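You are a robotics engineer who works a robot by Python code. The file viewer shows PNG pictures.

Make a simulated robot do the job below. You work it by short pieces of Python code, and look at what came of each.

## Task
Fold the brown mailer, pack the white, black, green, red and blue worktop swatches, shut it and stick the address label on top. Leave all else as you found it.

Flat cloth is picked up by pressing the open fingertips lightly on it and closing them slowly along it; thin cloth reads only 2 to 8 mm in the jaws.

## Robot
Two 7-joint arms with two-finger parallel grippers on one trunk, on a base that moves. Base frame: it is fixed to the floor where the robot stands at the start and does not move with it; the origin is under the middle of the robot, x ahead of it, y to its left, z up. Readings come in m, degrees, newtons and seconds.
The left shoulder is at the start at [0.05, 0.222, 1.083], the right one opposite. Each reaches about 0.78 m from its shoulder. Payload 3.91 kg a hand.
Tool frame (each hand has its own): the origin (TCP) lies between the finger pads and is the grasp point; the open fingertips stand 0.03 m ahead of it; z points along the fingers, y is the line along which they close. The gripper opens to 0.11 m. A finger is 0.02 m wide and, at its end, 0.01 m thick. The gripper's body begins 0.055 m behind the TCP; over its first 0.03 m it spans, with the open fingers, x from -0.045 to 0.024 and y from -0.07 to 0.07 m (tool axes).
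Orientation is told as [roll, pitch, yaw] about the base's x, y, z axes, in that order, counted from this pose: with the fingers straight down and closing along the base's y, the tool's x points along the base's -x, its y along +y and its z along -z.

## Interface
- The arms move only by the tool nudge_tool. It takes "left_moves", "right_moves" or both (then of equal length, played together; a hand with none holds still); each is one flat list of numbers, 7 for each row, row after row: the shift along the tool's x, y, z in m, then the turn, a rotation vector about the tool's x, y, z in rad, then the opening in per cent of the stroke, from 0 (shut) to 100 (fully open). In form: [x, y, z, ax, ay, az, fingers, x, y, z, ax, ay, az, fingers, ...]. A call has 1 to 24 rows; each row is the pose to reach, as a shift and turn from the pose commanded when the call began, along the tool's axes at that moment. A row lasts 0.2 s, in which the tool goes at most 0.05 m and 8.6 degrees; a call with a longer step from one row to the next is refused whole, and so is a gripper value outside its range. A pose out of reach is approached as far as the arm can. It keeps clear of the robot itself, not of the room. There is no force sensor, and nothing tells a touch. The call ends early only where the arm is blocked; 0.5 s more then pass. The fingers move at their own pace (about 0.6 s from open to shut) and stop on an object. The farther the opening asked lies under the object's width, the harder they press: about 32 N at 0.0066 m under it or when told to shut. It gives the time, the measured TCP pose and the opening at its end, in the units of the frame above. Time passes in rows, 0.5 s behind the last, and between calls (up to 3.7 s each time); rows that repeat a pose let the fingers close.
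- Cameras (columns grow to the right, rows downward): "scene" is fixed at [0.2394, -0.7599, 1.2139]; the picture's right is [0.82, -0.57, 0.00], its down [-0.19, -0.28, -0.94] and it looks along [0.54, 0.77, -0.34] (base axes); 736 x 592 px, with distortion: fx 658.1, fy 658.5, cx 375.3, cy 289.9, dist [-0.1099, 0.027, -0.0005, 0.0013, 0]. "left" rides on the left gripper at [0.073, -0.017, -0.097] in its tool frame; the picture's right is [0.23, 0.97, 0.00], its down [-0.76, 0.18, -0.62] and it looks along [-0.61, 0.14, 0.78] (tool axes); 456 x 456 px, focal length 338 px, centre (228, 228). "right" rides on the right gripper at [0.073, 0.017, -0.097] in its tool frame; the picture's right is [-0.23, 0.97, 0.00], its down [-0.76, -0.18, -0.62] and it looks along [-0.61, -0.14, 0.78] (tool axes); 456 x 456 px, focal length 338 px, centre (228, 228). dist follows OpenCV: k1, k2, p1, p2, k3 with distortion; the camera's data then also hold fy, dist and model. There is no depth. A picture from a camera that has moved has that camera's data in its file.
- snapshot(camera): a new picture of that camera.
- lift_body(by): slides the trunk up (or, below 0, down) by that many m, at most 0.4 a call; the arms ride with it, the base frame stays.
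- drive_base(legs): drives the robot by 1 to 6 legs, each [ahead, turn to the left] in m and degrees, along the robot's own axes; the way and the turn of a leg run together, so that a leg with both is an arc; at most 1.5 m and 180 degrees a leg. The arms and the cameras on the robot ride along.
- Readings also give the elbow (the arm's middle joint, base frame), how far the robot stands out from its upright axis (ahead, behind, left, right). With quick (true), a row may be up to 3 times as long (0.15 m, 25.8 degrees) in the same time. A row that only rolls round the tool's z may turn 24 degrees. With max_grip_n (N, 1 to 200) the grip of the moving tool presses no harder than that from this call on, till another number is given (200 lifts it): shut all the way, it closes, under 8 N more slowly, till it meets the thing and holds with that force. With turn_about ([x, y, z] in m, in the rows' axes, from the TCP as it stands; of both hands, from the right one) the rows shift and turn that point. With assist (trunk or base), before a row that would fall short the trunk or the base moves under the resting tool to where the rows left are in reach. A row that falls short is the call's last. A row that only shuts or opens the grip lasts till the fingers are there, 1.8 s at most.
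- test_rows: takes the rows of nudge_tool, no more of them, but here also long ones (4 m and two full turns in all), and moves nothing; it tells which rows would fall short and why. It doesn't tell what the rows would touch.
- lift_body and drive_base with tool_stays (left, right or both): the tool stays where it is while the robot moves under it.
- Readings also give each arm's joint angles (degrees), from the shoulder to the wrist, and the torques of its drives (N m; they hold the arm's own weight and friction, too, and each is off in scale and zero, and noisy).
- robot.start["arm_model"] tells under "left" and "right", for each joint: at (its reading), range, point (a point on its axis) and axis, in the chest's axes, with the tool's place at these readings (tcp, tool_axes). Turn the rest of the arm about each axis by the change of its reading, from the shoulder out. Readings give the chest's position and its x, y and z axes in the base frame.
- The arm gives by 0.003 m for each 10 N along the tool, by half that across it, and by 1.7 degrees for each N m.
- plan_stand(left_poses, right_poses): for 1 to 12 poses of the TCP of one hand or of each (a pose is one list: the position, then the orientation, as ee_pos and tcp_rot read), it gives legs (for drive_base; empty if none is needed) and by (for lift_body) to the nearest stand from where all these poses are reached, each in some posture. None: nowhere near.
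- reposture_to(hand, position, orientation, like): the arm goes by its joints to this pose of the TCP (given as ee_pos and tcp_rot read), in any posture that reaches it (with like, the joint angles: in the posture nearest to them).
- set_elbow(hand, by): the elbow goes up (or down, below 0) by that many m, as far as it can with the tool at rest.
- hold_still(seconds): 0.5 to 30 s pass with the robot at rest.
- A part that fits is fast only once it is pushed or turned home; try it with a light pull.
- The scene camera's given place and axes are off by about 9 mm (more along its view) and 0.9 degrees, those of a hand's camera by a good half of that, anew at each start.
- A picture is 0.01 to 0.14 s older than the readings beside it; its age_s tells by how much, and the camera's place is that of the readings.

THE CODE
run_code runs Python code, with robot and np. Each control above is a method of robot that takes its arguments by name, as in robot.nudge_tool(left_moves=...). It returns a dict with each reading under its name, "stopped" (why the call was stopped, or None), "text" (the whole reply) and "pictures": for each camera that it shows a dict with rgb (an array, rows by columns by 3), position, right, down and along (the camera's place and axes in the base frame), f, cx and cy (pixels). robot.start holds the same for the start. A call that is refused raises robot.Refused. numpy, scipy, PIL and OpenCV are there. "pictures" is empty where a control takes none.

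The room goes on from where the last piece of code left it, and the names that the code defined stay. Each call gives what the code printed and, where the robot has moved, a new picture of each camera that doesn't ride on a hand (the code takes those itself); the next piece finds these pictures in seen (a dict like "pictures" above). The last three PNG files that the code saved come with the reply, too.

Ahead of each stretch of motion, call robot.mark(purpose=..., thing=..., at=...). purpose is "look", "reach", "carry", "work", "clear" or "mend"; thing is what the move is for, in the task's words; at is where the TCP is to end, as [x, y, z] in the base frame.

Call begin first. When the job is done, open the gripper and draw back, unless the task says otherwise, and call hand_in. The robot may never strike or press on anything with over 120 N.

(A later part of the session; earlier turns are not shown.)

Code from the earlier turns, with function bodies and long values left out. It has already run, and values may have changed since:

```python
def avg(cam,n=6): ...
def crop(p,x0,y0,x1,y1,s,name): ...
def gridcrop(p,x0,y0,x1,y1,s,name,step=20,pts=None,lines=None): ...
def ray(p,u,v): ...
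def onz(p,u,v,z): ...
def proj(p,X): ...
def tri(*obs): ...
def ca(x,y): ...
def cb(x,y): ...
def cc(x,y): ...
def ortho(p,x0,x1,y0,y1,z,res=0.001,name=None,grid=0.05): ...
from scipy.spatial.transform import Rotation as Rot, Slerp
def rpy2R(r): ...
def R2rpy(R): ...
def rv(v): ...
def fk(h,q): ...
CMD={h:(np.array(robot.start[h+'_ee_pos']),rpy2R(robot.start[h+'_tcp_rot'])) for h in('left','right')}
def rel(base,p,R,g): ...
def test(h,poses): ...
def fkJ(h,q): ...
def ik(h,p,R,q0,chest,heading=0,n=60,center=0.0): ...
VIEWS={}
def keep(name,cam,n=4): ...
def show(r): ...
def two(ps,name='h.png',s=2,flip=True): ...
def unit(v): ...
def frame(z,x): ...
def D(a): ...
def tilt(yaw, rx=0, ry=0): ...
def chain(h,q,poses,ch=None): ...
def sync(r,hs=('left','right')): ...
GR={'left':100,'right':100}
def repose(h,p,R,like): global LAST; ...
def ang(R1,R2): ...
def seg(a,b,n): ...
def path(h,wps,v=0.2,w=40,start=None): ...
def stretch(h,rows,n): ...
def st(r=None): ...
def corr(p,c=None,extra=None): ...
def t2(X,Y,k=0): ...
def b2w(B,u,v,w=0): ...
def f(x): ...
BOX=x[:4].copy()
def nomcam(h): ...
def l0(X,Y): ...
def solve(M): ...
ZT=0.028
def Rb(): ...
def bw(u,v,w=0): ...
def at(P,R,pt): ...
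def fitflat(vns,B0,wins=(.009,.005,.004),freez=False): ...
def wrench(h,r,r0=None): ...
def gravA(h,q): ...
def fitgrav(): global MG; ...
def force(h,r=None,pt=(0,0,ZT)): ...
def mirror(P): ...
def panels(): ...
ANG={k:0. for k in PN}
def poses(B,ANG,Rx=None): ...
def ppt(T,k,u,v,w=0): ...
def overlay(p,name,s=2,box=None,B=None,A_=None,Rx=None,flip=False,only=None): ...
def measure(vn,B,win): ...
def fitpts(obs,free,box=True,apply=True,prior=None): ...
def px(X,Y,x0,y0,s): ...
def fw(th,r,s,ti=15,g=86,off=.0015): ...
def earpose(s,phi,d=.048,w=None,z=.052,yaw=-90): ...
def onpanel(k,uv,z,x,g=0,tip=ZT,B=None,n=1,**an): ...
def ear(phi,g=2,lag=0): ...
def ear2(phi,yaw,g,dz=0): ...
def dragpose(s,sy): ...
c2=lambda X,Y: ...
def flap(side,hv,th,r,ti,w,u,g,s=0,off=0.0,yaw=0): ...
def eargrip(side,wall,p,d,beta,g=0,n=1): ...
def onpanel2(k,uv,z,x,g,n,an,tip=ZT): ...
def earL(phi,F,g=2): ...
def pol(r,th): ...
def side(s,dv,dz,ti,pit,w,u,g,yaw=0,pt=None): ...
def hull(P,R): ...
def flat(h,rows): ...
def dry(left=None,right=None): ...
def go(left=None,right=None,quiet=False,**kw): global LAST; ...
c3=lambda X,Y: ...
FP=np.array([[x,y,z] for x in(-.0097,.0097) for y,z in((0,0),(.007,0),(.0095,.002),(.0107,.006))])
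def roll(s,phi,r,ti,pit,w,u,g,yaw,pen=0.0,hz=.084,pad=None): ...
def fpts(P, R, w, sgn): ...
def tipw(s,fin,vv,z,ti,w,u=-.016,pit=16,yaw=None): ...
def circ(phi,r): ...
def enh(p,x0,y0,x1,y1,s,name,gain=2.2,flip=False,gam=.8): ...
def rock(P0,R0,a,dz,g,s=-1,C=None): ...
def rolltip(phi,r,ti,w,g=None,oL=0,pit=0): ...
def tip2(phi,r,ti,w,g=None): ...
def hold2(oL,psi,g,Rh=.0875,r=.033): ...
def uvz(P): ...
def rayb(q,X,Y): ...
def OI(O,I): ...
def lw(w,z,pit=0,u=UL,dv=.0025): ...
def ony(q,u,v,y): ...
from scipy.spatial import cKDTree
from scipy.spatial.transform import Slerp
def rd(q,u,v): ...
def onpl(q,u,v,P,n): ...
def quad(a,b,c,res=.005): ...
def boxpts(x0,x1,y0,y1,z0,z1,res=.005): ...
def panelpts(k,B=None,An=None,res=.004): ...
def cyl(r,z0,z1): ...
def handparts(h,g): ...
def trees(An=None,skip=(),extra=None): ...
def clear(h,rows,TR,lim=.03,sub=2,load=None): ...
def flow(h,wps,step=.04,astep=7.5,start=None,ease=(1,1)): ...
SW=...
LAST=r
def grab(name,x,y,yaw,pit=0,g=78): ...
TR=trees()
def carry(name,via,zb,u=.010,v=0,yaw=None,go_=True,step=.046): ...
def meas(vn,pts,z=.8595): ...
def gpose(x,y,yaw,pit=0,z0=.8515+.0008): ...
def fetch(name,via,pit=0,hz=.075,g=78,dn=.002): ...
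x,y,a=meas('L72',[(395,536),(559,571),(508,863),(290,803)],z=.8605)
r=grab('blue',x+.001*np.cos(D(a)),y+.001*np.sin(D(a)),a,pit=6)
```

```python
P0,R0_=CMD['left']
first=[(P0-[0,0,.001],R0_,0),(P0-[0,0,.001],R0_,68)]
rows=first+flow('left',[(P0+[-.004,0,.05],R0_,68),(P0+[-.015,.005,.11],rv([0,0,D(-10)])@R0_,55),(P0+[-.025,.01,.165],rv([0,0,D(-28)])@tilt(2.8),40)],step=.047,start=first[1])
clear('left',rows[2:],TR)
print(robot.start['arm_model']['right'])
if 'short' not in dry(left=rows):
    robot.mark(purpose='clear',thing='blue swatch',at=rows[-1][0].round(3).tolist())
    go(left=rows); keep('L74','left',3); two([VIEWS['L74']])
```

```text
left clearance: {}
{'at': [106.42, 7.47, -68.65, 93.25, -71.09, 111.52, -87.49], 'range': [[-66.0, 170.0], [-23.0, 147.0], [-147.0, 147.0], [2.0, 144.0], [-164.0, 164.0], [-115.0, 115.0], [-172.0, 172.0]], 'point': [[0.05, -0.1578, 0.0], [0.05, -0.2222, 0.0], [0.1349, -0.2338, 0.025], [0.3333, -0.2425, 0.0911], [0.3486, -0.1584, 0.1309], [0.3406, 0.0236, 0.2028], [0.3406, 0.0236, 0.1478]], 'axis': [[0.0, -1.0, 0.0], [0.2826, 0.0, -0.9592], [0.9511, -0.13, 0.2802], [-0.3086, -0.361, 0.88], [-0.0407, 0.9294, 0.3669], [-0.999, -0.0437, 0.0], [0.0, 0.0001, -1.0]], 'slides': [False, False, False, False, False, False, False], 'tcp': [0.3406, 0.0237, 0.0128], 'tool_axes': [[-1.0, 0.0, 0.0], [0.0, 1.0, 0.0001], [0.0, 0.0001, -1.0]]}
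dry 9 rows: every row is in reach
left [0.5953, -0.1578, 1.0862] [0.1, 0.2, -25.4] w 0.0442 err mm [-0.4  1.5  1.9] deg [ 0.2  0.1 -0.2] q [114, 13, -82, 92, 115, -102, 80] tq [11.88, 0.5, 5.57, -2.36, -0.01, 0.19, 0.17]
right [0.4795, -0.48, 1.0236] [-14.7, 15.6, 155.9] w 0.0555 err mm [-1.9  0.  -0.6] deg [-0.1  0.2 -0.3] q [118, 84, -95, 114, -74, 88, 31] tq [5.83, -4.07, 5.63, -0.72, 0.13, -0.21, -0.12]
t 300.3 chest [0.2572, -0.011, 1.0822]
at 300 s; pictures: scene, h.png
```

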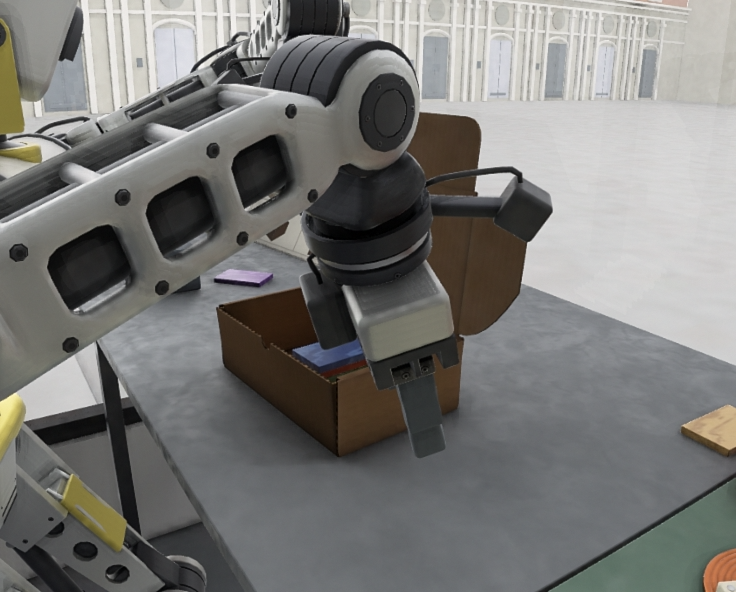

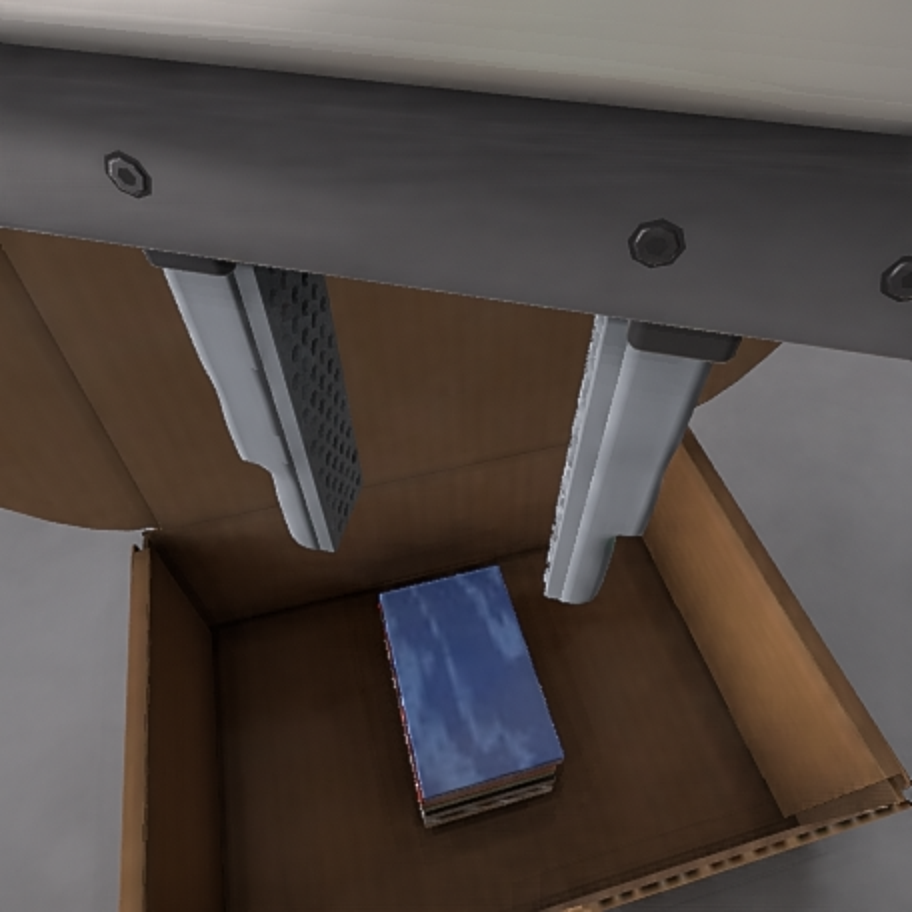

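```python
obs=[('L74','oL',(.082,.2097,-.0015),t2(132,546)),('L74','base',(.079,.119,0),t2(213,627)),('L74','base',(.079,-.119,0),t2(645,540)),('L74','base',(-.079,-.119,0),t2(797,820)),('L74','F',(-.1639,-.124,-.0015),t2(908,806))]
fitpts(obs,['F'],prior=[.003,.003,.01],apply=False)
def AN(**k): a=dict(ANG); a.update(k); return a
def pframe(k,An):
    """origin-free axes of a lid panel: s (along the lid / radial for the tuck), d (radial for a flap), n (inner normal)"""
    T=poses(BOX,An); return T
def flapgrip(h,An,s,d,beta,g,cam,n=0.):
    k='dL' if h=='left' else 'dR'; sg=1 if h=='left' else -1; T=poses(BOX,An); M=T[k][0]
    es,ed=M[:,0],sg*M[:,1]; z=-(np.cos(D(beta))*es+np.sin(D(beta))*ed); x=cam*(np.cos(D(beta))*ed-np.sin(D(beta))*es)
    R=np.column_stack([x,np.cross(z,x),z]); tip=ppt(T,k,.1633+s,sg*(.1162+d),-.0015+n)
    return (tip-z*ZT,R,g)
def tuckgrip(An,t,vv,g,beta=0):
    T=poses(BOX,An); M=T['tuck'][0]; et,ev=M[:,0],M[:,1]; z=np.cos(D(beta))*ev-np.sin(D(beta))*et; x=-(np.cos(D(beta))*et+np.sin(D(beta))*ev)
    R=np.column_stack([x,np.cross(z,x),z]); return (ppt(T,'tuck',.3214+t,-vv,-.0015)-z*ZT,R,g)
def asif(rows,xb,yb,hb):
    c=np.array(LAST['chest position']); A_=np.array(LAST['chest axes']); h0=np.arctan2(-A_[0][1],A_[0][0]) if False else D(LAST['robot x, y, heading'][2])
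    Q=rv([0,0,h0-D(hb)]); o=np.array([c[0],c[1],0]); n=np.array([xb,yb,0])
    return [(o+Q@(r[0]-n),Q@r[1],r[2]) for r in rows]
Lp=[flapgrip('left',ANG,.16,.05,8,35,1),flapgrip('left',ANG,.10,.048,8,35,1)]+[flapgrip('left',AN(dL=a),.10,.048,8,0,1) for a in(45,94)]+[flapgrip('left',AN(dL=94,B=89.5,lid=l),.10,.048,8,0,1) for l in(20,43)]
Rp=[flapgrip('right',ANG,.11,.10,75,35,1),flapgrip('right',ANG,.095,.042,75,35,1),flapgrip('right',AN(dR=35),.095,.042,75,0,1)]
for r_ in Lp+Rp: print(r_[0].round(3),np.round(R2rpy(r_[1])),'cam dir',r_[1][:,0].round(2))
Tp=[tuckgrip(AN(B=89.5,lid=43),.045,.14,35),tuckgrip(AN(B=89.5,lid=43),.045,.085,35),tuckgrip(AN(B=88,lid=50,tuck=45),.045,.085,0),tuckgrip(AN(B=86,lid=58,tuck=88),.045,.085,0)]
for r_ in Tp: print(r_[0].round(3),r_[1][:,0].round(2))
for xb in(.2,.235,.26):
    print(xb); dry(left=asif(Lp,xb,-.005,0)); dry(right=asif(Rp+Tp,xb,-.005,0))
print('now'); dry(left=Lp); dry(right=Rp+Tp)
```

```text
{'F': np.float64(86.6)} [ 0.6145 -0.1725  0.8545  0.0441] yaw 2.53 res [-1.2 -0.2 -0.2 -0.5  4.1  5.7  5.1 -4.4 -0.5  0.3]
[0.711 0.006 1.122] [ -5.  -8. -86.] cam dir [-0.06  0.99 -0.14]
[0.706 0.003 1.062] [ -5.  -8. -86.] cam dir [-0.06  0.99 -0.14]
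[ 0.67  -0.013  1.066] [ -4.  -4. -42.] cam dir [-0.74  0.66 -0.07]
[ 0.655 -0.053  1.067] [ 0. -3.  7.] cam dir [-0.99 -0.12 -0.05]
[ 0.597 -0.056  1.039] [ -2. -27.   7.] cam dir [-0.88 -0.11 -0.46]
[ 0.564 -0.058  0.995] [ -4. -50.   9.] cam dir [-0.63 -0.1  -0.77]
[ 0.725 -0.408  1.052] [ 20. -74.  74.] cam dir [-0.08 -0.26 -0.96]
[ 0.721 -0.35   1.037] [ 20. -74.  74.] cam dir [-0.08 -0.26 -0.96]
[ 0.681 -0.34   1.041] [ 14. -71.  45.] cam dir [-0.23 -0.22 -0.95]
[ 0.566 -0.34   1.086] [ 0.67  0.03 -0.74]
[ 0.564 -0.285  1.086] [ 0.67  0.03 -0.74]
[ 0.539 -0.286  1.04 ] [1.   0.05 0.05]
[ 0.548 -0.286  0.994] [0.61 0.03 0.79]
0.2
dry 6 rows: every row is in reach
dry 7 rows: right hand would fall short: row 1, 2 (row 1: joint 6 at its end (1 is at the shoulder); short by 0.041 m and 30.0 degrees; another posture of the arm reaches the last pose; with assist the robot looks for a place from which the rows are in reach)
0.235
dry 6 rows: every row is in reach
dry 7 rows: right hand would fall short: row 1 (row 1: joint 6 at its end (1 is at the shoulder); short by 0.015 m and 13.0 degrees; another posture of the arm reaches the last pose; with assist the robot looks for a place from which the rows are in reach)
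0.26
dry 6 rows: every row is in reach
dry 7 rows: every row is in reach
now
dry 6 rows: every row is in reach
dry 7 rows: right hand would fall short: row 1, 2 (row 1: joint 6 at its end (1 is at the shoulder); short by 0.077 m and 31.0 degrees; another posture of the arm reaches the last pose; with assist the robot looks for a place from which the rows are in reach)
at 300 s; pictures: scene
```

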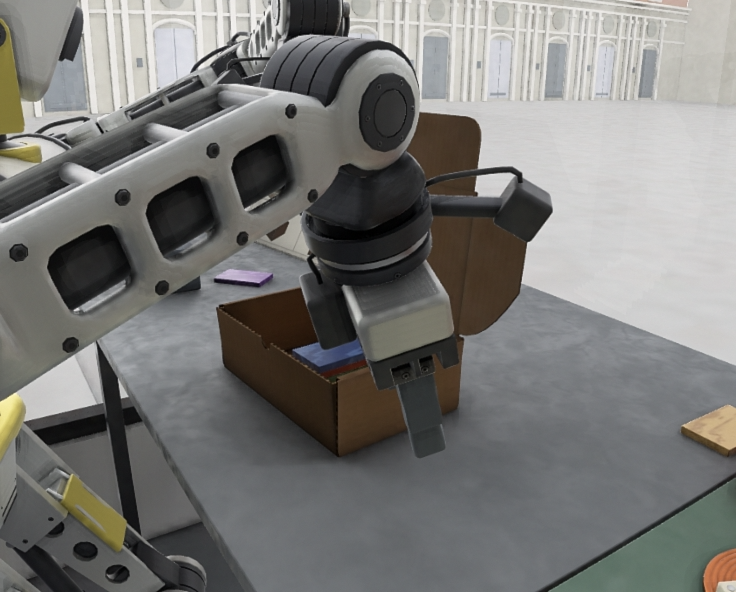

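```python
c=np.array([.2618,-.0113,0]); ok=True
for h in('left','right'):
    P,R=CMD[h]; rows=[(c+rv([0,0,D(a)])@(P-c),rv([0,0,D(a)])@R,GR[h]) for a in np.linspace(0,25.5,10)]; clear(h,rows,TR,lim=.04); print(rows[-1][0].round(3))
```

```text
left clearance: {}
[ 0.627 -0.001  1.084]
right clearance: {'fing-dR': (37, 9)}
[ 0.662 -0.34   1.024]
at 300 s; pictures: none, as the robot has not moved
```

```python
robot.mark(purpose='reach',thing='brown mailer: dust flaps',at=[.66,-.345,1.024])
r=robot.drive_base(legs=[[0,24.5]]); print(r['stopped'],r['robot x, y, heading']); LAST=r; sync(r); st()
keep('L75','left',3); keep('S75','scene',3); keep('R75','right',3); two([VIEWS['L75'],VIEWS['R75']]); overlay(VIEWS['S75'],'b.png',2.5,(190,90,560,480))
```

```text
None [0.2546, -0.0133, 1.4]
left [0.6246, -0.0061, 1.0859] [-0.1, 0.1, -1.1] w 0.0442 err mm [0. 0. 0.] deg [0. 0. 0.] q [114, 13, -82, 92, 115, -102, 80] tq [11.78, 0.8, 5.39, -2.51, -0.04, 0.09, 0.16]
right [0.6526, -0.3475, 1.024] [-14.8, 15.8, -179.8] w 0.0555 err mm [0. 0. 0.] deg [0. 0. 0.] q [118, 84, -95, 114, -74, 88, 31] tq [6.78, -4.33, 5.93, -0.29, 0.2, -0.23, -0.19]
t 302.1 chest [0.2571, -0.0114, 1.0821]
at 302 s; pictures: scene, h.png, b.png
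```

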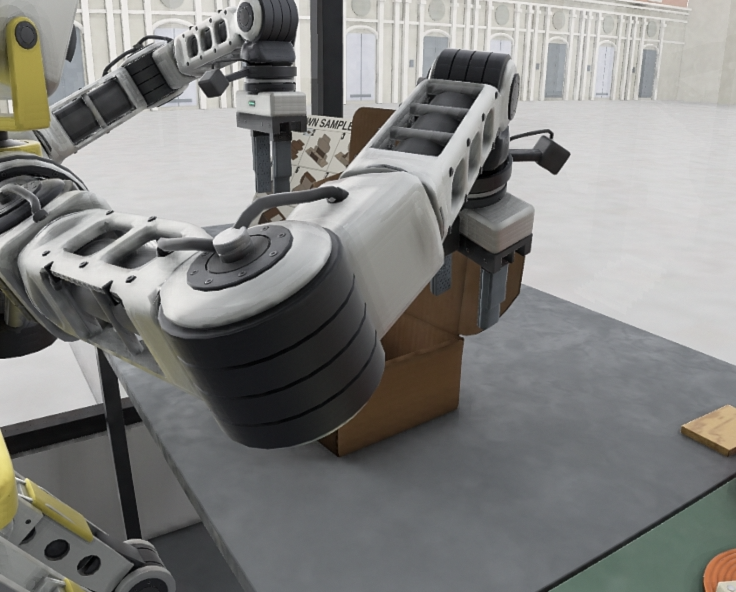

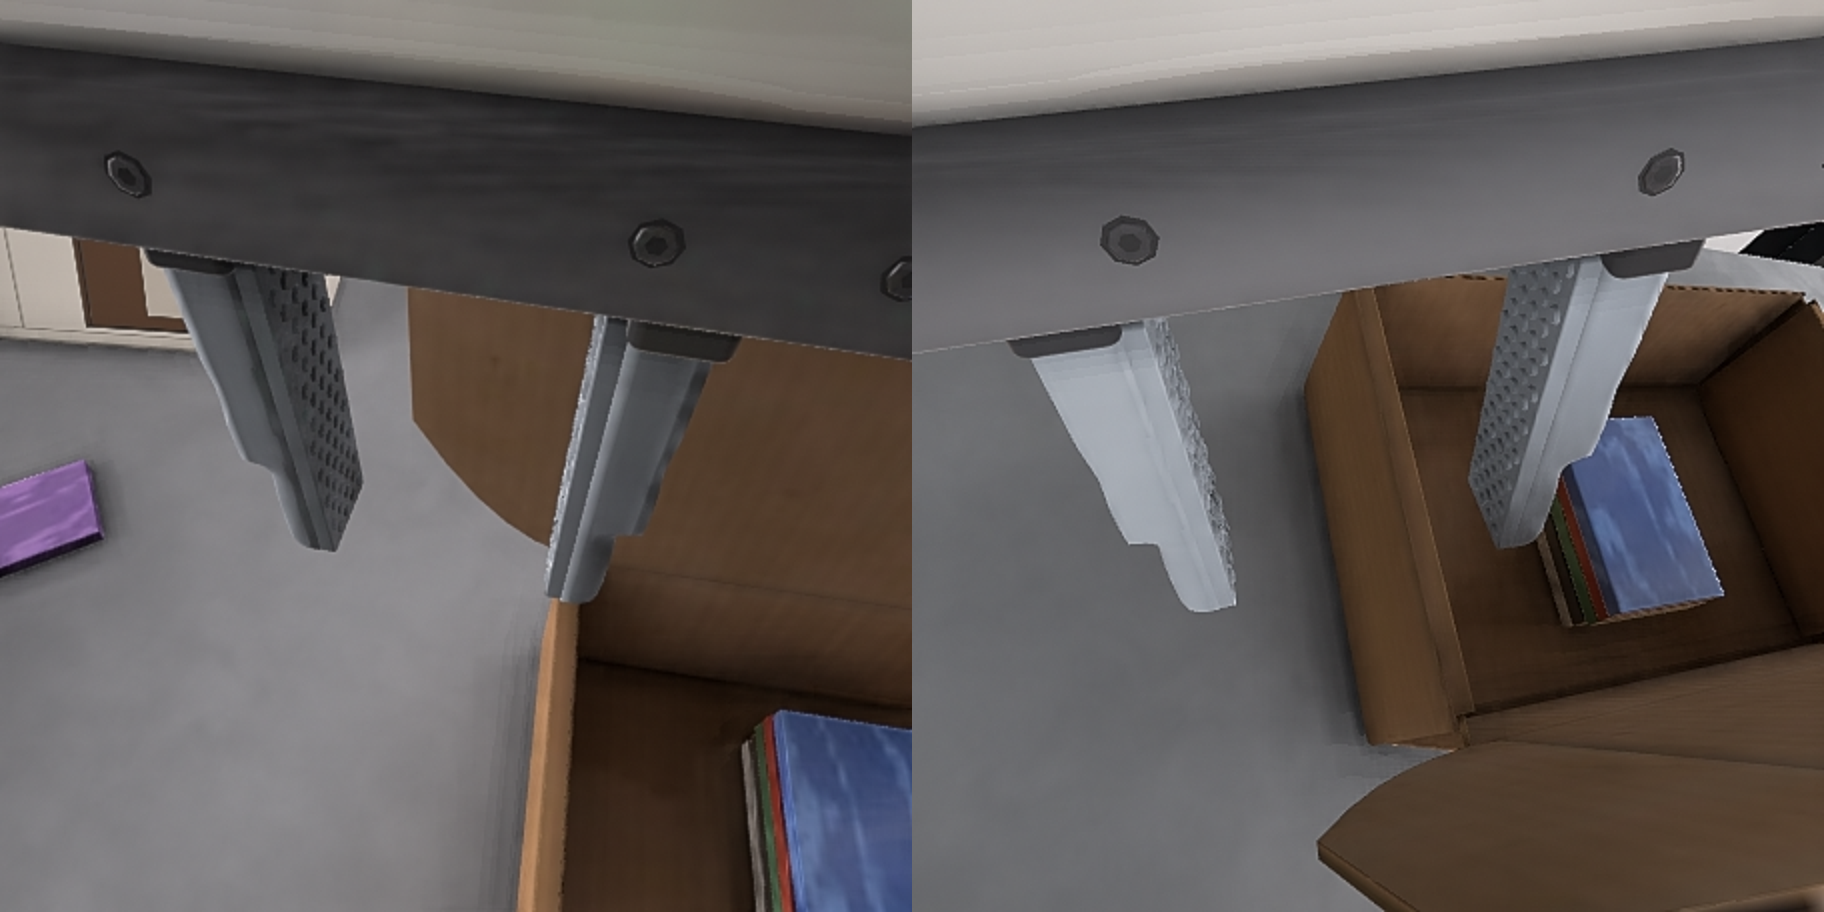

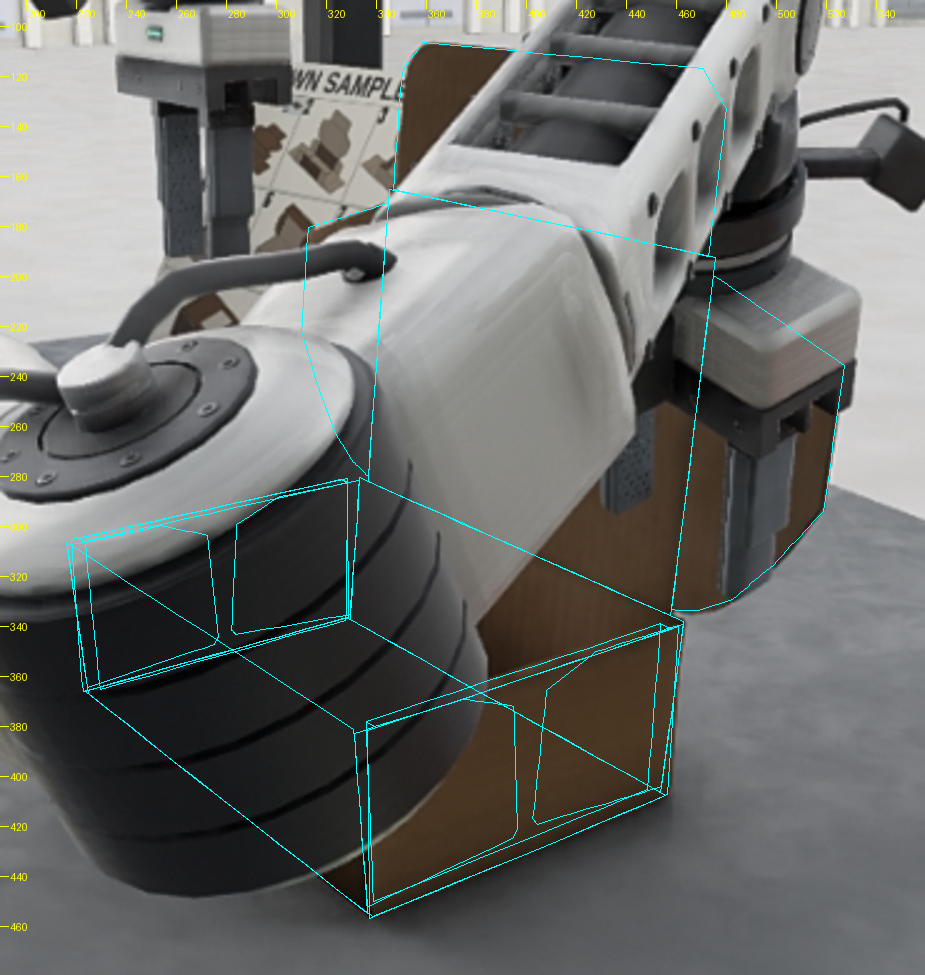

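```python
obs=[('L75','dL',(.232,.1903,0),t2(413,420)),('R75','dR',(.232,-.1903,0),t2(1319,845,1)),('R75','base',(.0807,-.1282,-.003),t2(1368,742,1)),('R75','base',(-.0807,-.1282,-.003),t2(1304,386,1)),
('R75','base',(-.079,.119,0),t2(1700,386,1)),('R75','base',(.079,.119,0),t2(1799,640,1)),('R75','F',(-.1639,.124,-.0015),t2(1804,295,1)),
('L74','oL',(.082,.2097,-.003),t2(132,546)),('L74','base',(.079,.119,0),t2(213,627)),('L74','base',(.079,-.119,0),t2(645,540)),
('S62','base',(-.0807,-.1282,-.003),px(596,746,190,270,4)),('S62','base',(.0807,-.1282,-.003),px(1070,552,190,270,4)),('S54','dR',(.291,-.1903,0),px(941,373,150,90,2.5))]
fitpts(obs,['F','B'],prior=[.003,.003,.01])
overlay(VIEWS['R75'],'a.png',2,flip=True); overlay(VIEWS['L75'],'b.png',2,flip=True)
TR=trees()
preL=flapgrip('left',ANG,.165,.056,8,40,1); preR=flapgrip('right',ANG,.108,.098,72,40,-1 if False else 1)
PL,RL=CMD['left']; PR,RR=CMD['right']
sl=Slerp([0,1],Rot.from_matrix([RL,preL[1]])); sr=Slerp([0,1],Rot.from_matrix([RR,preR[1]]))
ll=flow('left',[(PL+[.025,.012,.035],sl(.45).as_matrix(),40),preL],step=.03,astep=8.2)
rr=flow('right',[(PR+[.012,-.05,.015],sr(.35).as_matrix(),45),(preR[0]+[-.015,-.018,0],sr(.8).as_matrix(),40),preR],step=.03,astep=8.2)
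ll=stretch('left',ll,len(rr)); print(len(ll),len(rr)); clear('left',ll,TR); clear('right',rr,TR); dry(left=ll,right=rr)
```

```text
{'F': np.float64(86.3), 'B': np.float64(84.5)} [ 0.6136 -0.1699  0.8545  0.0401] yaw 2.3 res [-0.4 -0.5  1.3  0.1  0.3  1.3 -1.3 -3.4  3.6 -0.9 -1.8 -2.9 -1.8  0.7  3.5 -1.5  2.1 -1.3  5.6  4.3  0.1  3.2 -0.2  3.3  2.3 -2.7]
16 16
left clearance: {'fing-dL': (27, 11.5)}
right clearance: {'fing-dR': (25, 9)}
dry 16 rows: every row is in reach
at 302 s; pictures: scene, a.png, b.png
```

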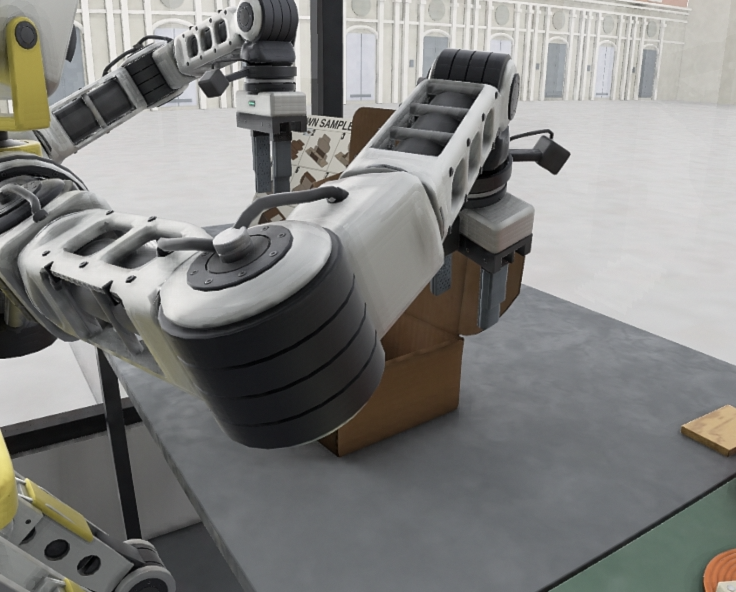

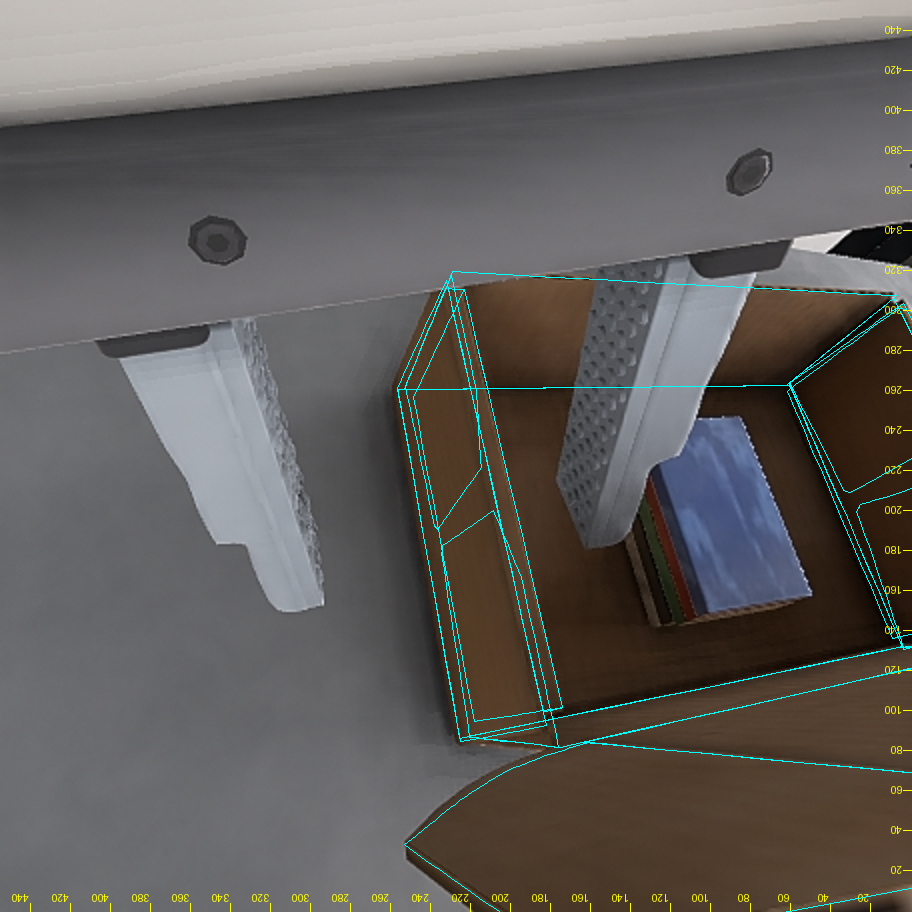

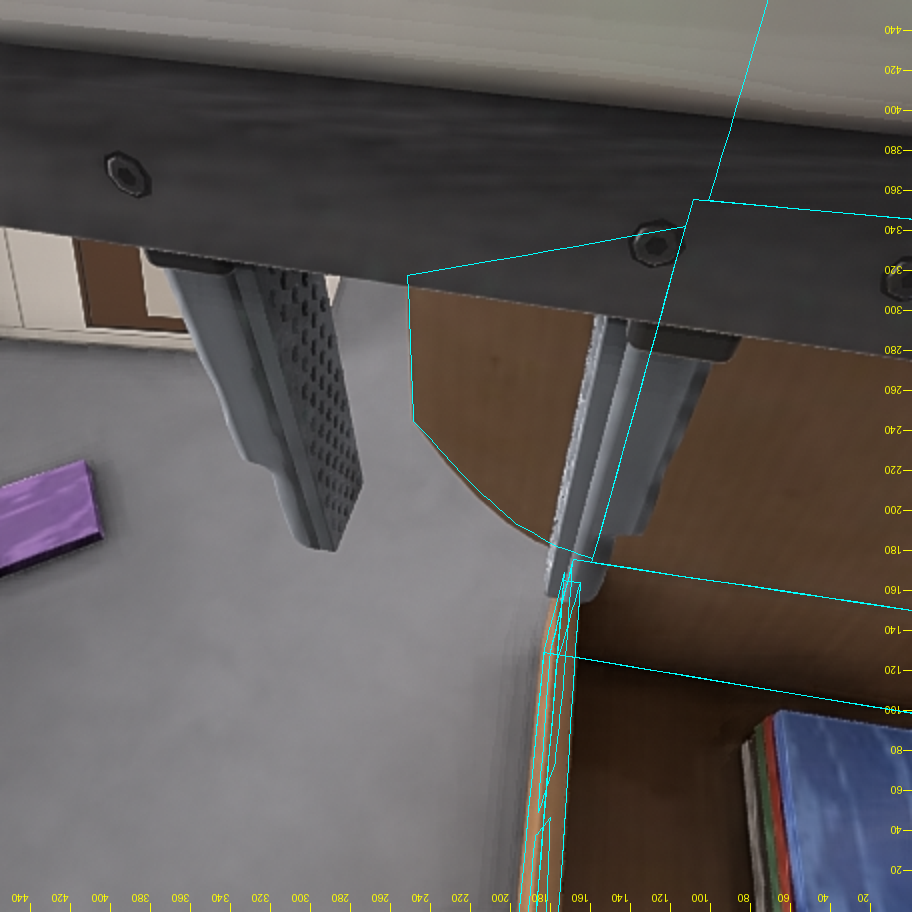

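```python
robot.mark(purpose='reach',thing='brown mailer: dust flaps',at=preL[0].round(3).tolist())
go(left=ll,right=rr); print(LAST['left_elbow'],LAST['right_elbow'])
keep('L76','left',3); keep('R76','right',3); keep('S76','scene',2)
overlay(VIEWS['L76'],'a.png',2,flip=True,only=['dL','lid','tuck','oL']); overlay(VIEWS['R76'],'b.png',2,flip=True,only=['dR','lid','tuck','oR'])
```

```text
left [0.715, 0.0108, 1.1253] [-5.6, -7.9, -86.9] w 0.0442 err mm [ 0.1  0.4 -1.6] deg [0.1 0.1 0. ] q [114, 10, -82, 64, 116, -106, -27] tq [14.35, -0.2, 4.76, -2.38, 0.1, 0.15, 0.17]
right [0.7256, -0.4053, 1.0509] [18.3, -71.1, 75.1] w 0.0449 err mm [ 1.2  1.2 -0.3] deg [-0.   0.4  0.2] q [106, 63, -114, 47, -8, 109, 87] tq [10.32, -3.88, 4.72, -1.01, 0.91, 0.32, -0.14]
t 305.8 chest [0.2582, -0.0111, 1.0852]
[0.5682, 0.2518, 1.2073] [0.4655, -0.4856, 1.1182]
at 306 s; pictures: scene, a.png, b.png
```

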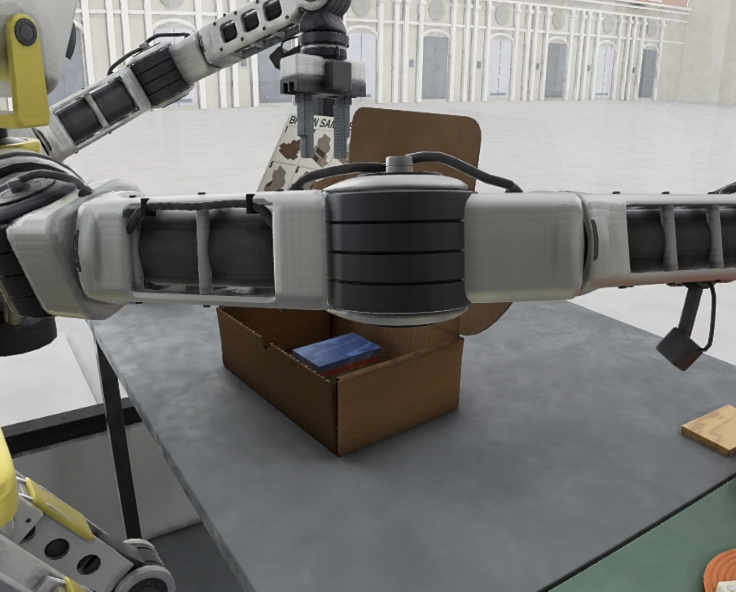

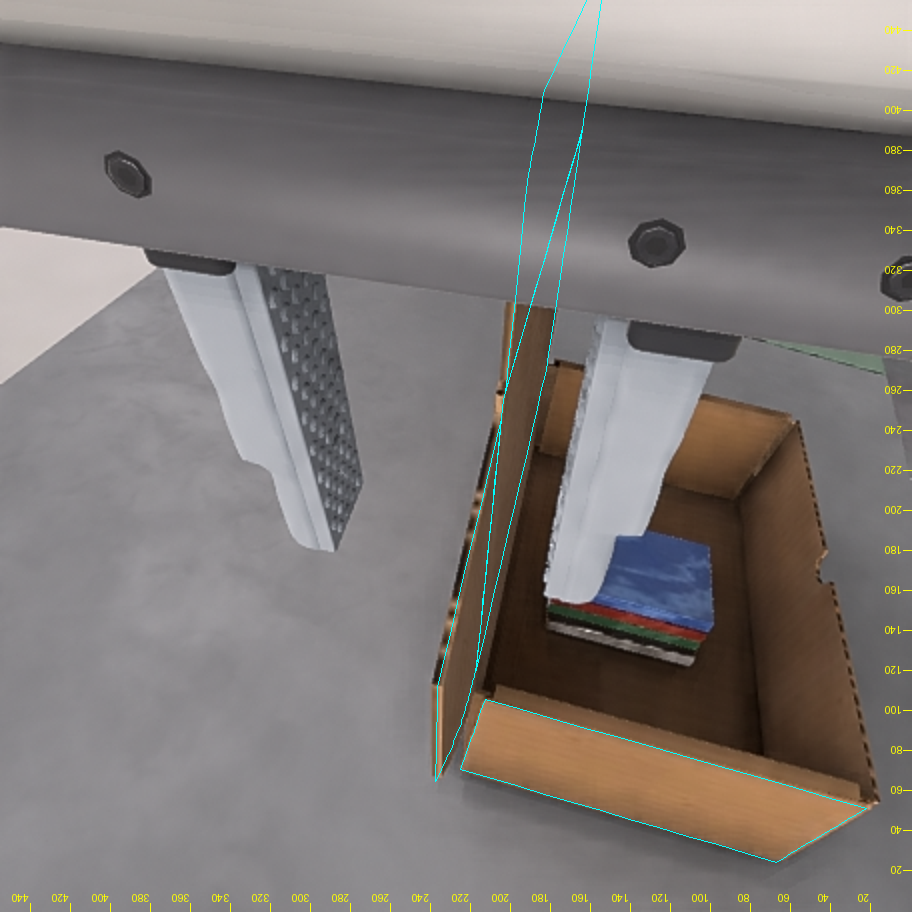

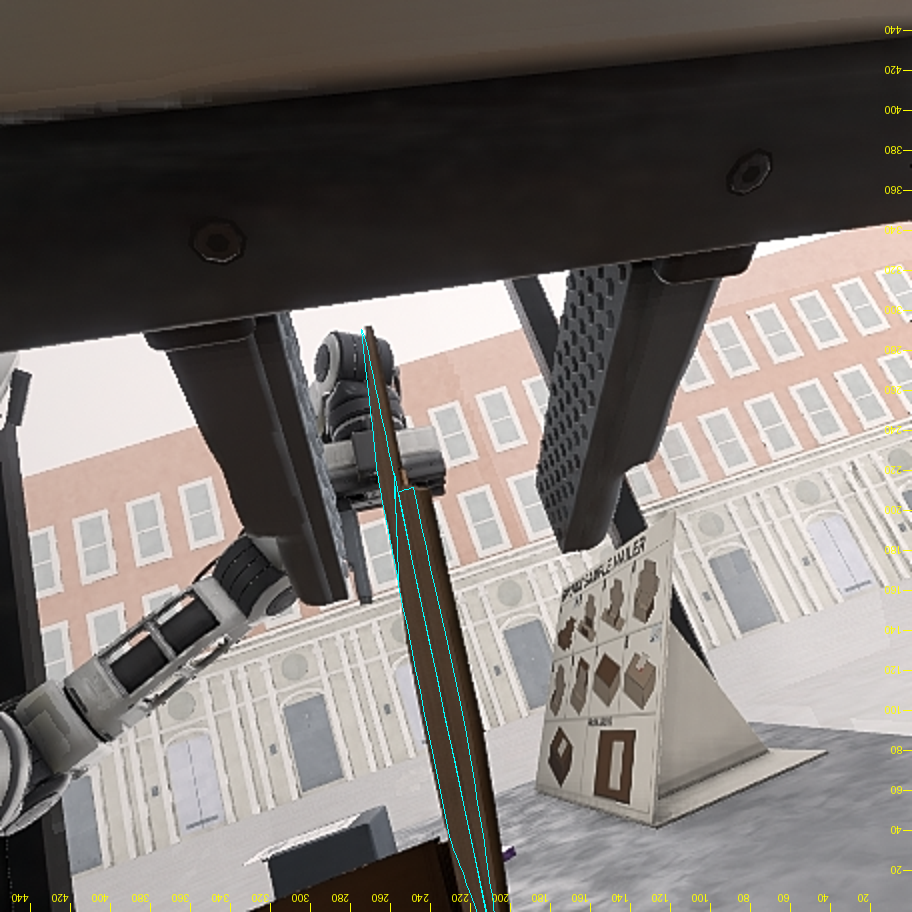

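```python
gL=lambda An,g=0,s=.100,d=.048: flapgrip('left',An,s,d,8,g,1,n=.001)
gR=lambda An,g=0,s=.095,d=.043: flapgrip('right',An,s,d,72,g,1,n=-.0012)
ll=path('left',[gL(ANG,32,.135,.052)+(1,),gL(ANG,22,.108,.049)+(1,),gL(ANG,15)+(1,),gL(ANG,0)+(2,)])
rr=path('right',[gR(ANG,32,.102,.073)+(1,),gR(ANG,22,.097,.051)+(1,),gR(ANG,15)+(1,),gR(ANG,0)+(2,)])
clear('left',ll,TR,.02); clear('right',rr,TR,.02)
if 'short' not in dry(left=ll,right=rr):
    robot.mark(purpose='reach',thing='brown mailer: dust flaps',at=ll[-1][0].round(3).tolist())
    go(left=ll,right=rr); print(force('left'),force('right'))
    keep('L77','left',2); keep('R77','right',2); two([VIEWS['L77'],VIEWS['R77']])
def pushflap(An,R,w,s=.095,d=.046,pen=0.):
    T=poses(BOX,An); M=T['dR'][0]; nout=-M[:,2]; Q=ppt(T,'dR',.1633+s,-(.1162+d),-.003-.0012+pen)
    sy=np.sign(R[:,1]@Rb()[:,0])      # the back finger
    V=np.column_stack([FP[:,0],sy*(w/2+FP[:,1]),ZT-FP[:,2]])@R.T; P=Q-R@np.array([0,sy*w/2,ZT])
    return (P-nout*((P+V-Q)@nout).min(),R,w/.1102*100)
aL=[4,11,19,27,35,43,51,59,67,75,83,90,94]; aR=[4,11,19,27,35,35,42,53,64,75,85,92,95]
l3=[gL(AN(dL=a)) for a in aL]; R35=gR(AN(dR=35))[1]
r3=[gR(AN(dR=a)) for a in aR[:5]]+[pushflap(AN(dR=a),R35,w,d=.044,pen=p) for a,w,p in zip(aR[5:],[.02,.036,.05,.06,.06,.06,.06,.06],[-.003,-.001,0,0,0,0,0,0])]
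def clearmove(h,rows,Ans,lim=.02,skip=()):
    out={}
    for i,(r_,An) in enumerate(zip(rows,Ans)):
        O={nm:cKDTree(np.vstack([panelpts(k,An=An,res=.003) for k in ks])) for nm,ks in{'walls':['F','B','oL','iL','oR','iR','sL','sR'],'lid':['lid'],'tuck':['tuck'],'dL':['dL'],'dR':['dR']}.items() if nm not in skip}
        w=r_[2]*.001102
        parts=handparts(h,r_[2]); F=parts.pop('fing'); parts['f+']=F[F[:,1]>0]; parts['f-']=F[F[:,1]<0]
        for pn,V in parts.items():
            W=V@r_[1].T+r_[0]; ds={k:t.query(W,distance_upper_bound=lim)[0].min() for k,t in O.items()}; ds['table']=W[:,2].min()-.8515
            for k,d in ds.items():
                if d<lim and d<out.get((pn,k),(9,))[0]: out[(pn,k)]=(d,i)
    print(h,{a+'|'+b:(int(round(d*1000)),i) for (a,b),(d,i) in out.items()})
A3=[AN(dL=a,dR=b) for a,b in zip(aL,aR)]
clearmove('left',l3,A3); clearmove('right',r3,A3); clearmove('right',r3[7:],A3[7:]); dry(left=l3,right=r3)
```

```text
left clearance: {'fing-dL': (1, 4), 'body-tuck': (19, 2)}
right clearance: {'fing-dR': (1, 3.5)}
dry 5 rows: every row is in reach
left [0.7085, 0.0023, 1.0609] [-5.8, -7.9, -86.8] w 0.0021 err mm [ 0.5  0.2 -1.4] deg [0.  0.3 0.1] q [108, 13, -85, 74, 114, -99, -23] tq [14.54, -0.15, 5.19, -1.97, 0.06, 0.1, 0.17]
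right [0.7223, -0.3502, 1.0387] [18.5, -71.1, 75.2] w 0.002 err mm [0.2 1.3 0.5] deg [-0.   0.4  0.5] q [107, 67, -113, 64, -9, 96, 90] tq [9.79, -3.44, 5.67, -1.72, 1.09, -0.12, -0.16]
t 308.2 chest [0.2576, -0.012, 1.0823]
[0.6 1.4 0.8] [ 1.4 -1.4 -0.1]
left {'body|tuck': (14, 12), 'f+|dL': (3, 2), 'f-|dL': (5, 0)}
right {'f+|dR': (2, 2), 'f-|dR': (3, 8)}
right {'f-|dR': (3, 1)}
dry 13 rows: every row is in reach
at 308 s; pictures: scene, h.png
```

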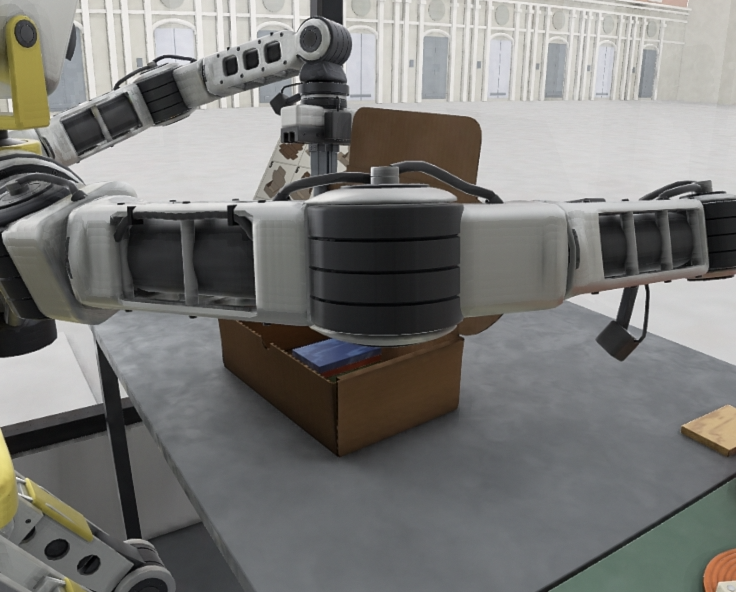

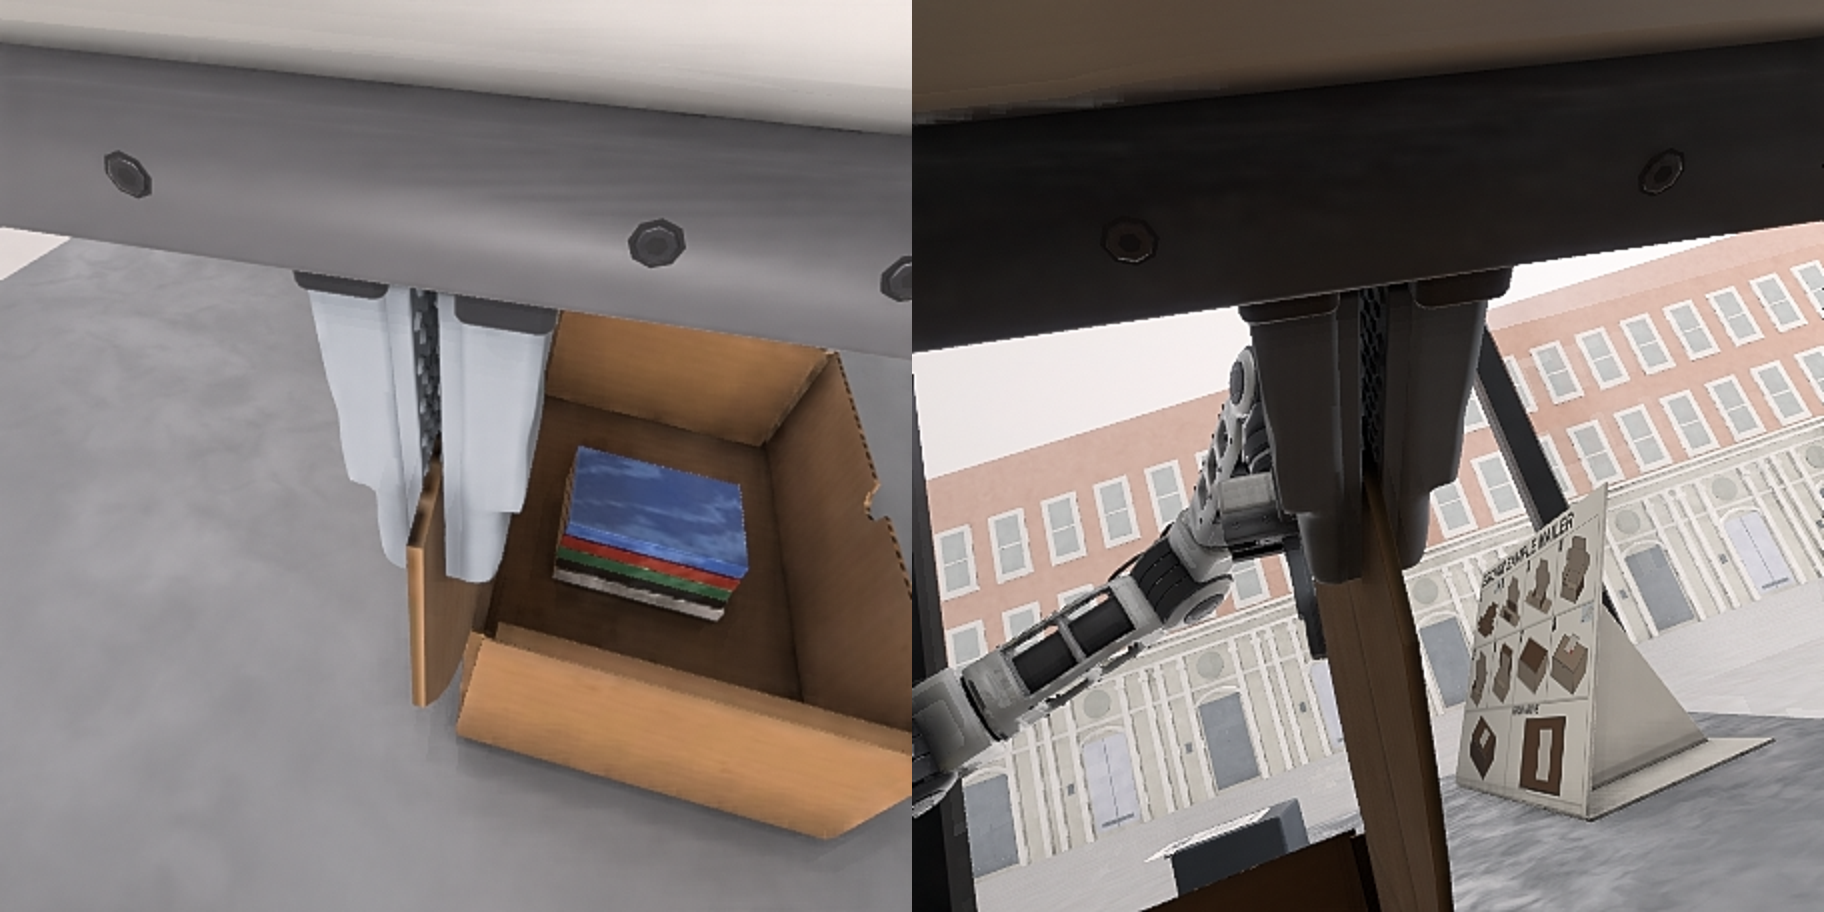

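```python
robot.mark(purpose='work',thing='brown mailer: dust flaps',at=l3[-1][0].round(3).tolist())
go(left=l3,right=r3); print(force('left'),force('right'),LAST['left_elbow'],LAST['right_elbow'])
ANG.update(dL=94,dR=95)
keep('L78','left',3); keep('R78','right',3); keep('S78','scene',2)
overlay(VIEWS['L78'],'a.png',2,flip=True,only=['dL','lid','oL','iL','B']); overlay(VIEWS['R78'],'b.png',2,flip=True,only=['dR','lid','tuck','oR','dL'])
overlay(VIEWS['S78'],'c.png',2.5,(190,90,560,480))
```

```text
left [0.6577, -0.0556, 1.0664] [1.0, -2.7, 6.4] w 0.002 err mm [-0.5 -0.7 -0.9] deg [ 0.6 -0.1  0.2] q [123, 3, -98, 80, 121, -91, 80] tq [11.66, 1.88, 4.2, -3.74, -0.06, 0.65, 0.34]
right [0.6336, -0.2931, 1.0475] [12.2, -68.4, 45.6] w 0.0605 err mm [ 0.5 -0.2  1. ] deg [-0.  -0.  -0.2] q [120, 105, -107, 123, -43, 51, 135] tq [3.34, -6.18, 5.33, 1.05, 1.02, -0.07, -0.21]
t 311.2 chest [0.2576, -0.0115, 1.082]
[ 0.4 -2.7 -0.9] [-2.5  2.4 -0.8] [0.553, 0.2133, 1.2414] [0.2729, -0.5271, 1.0447]
at 311 s; pictures: scene, a.png, b.png, c.png
```

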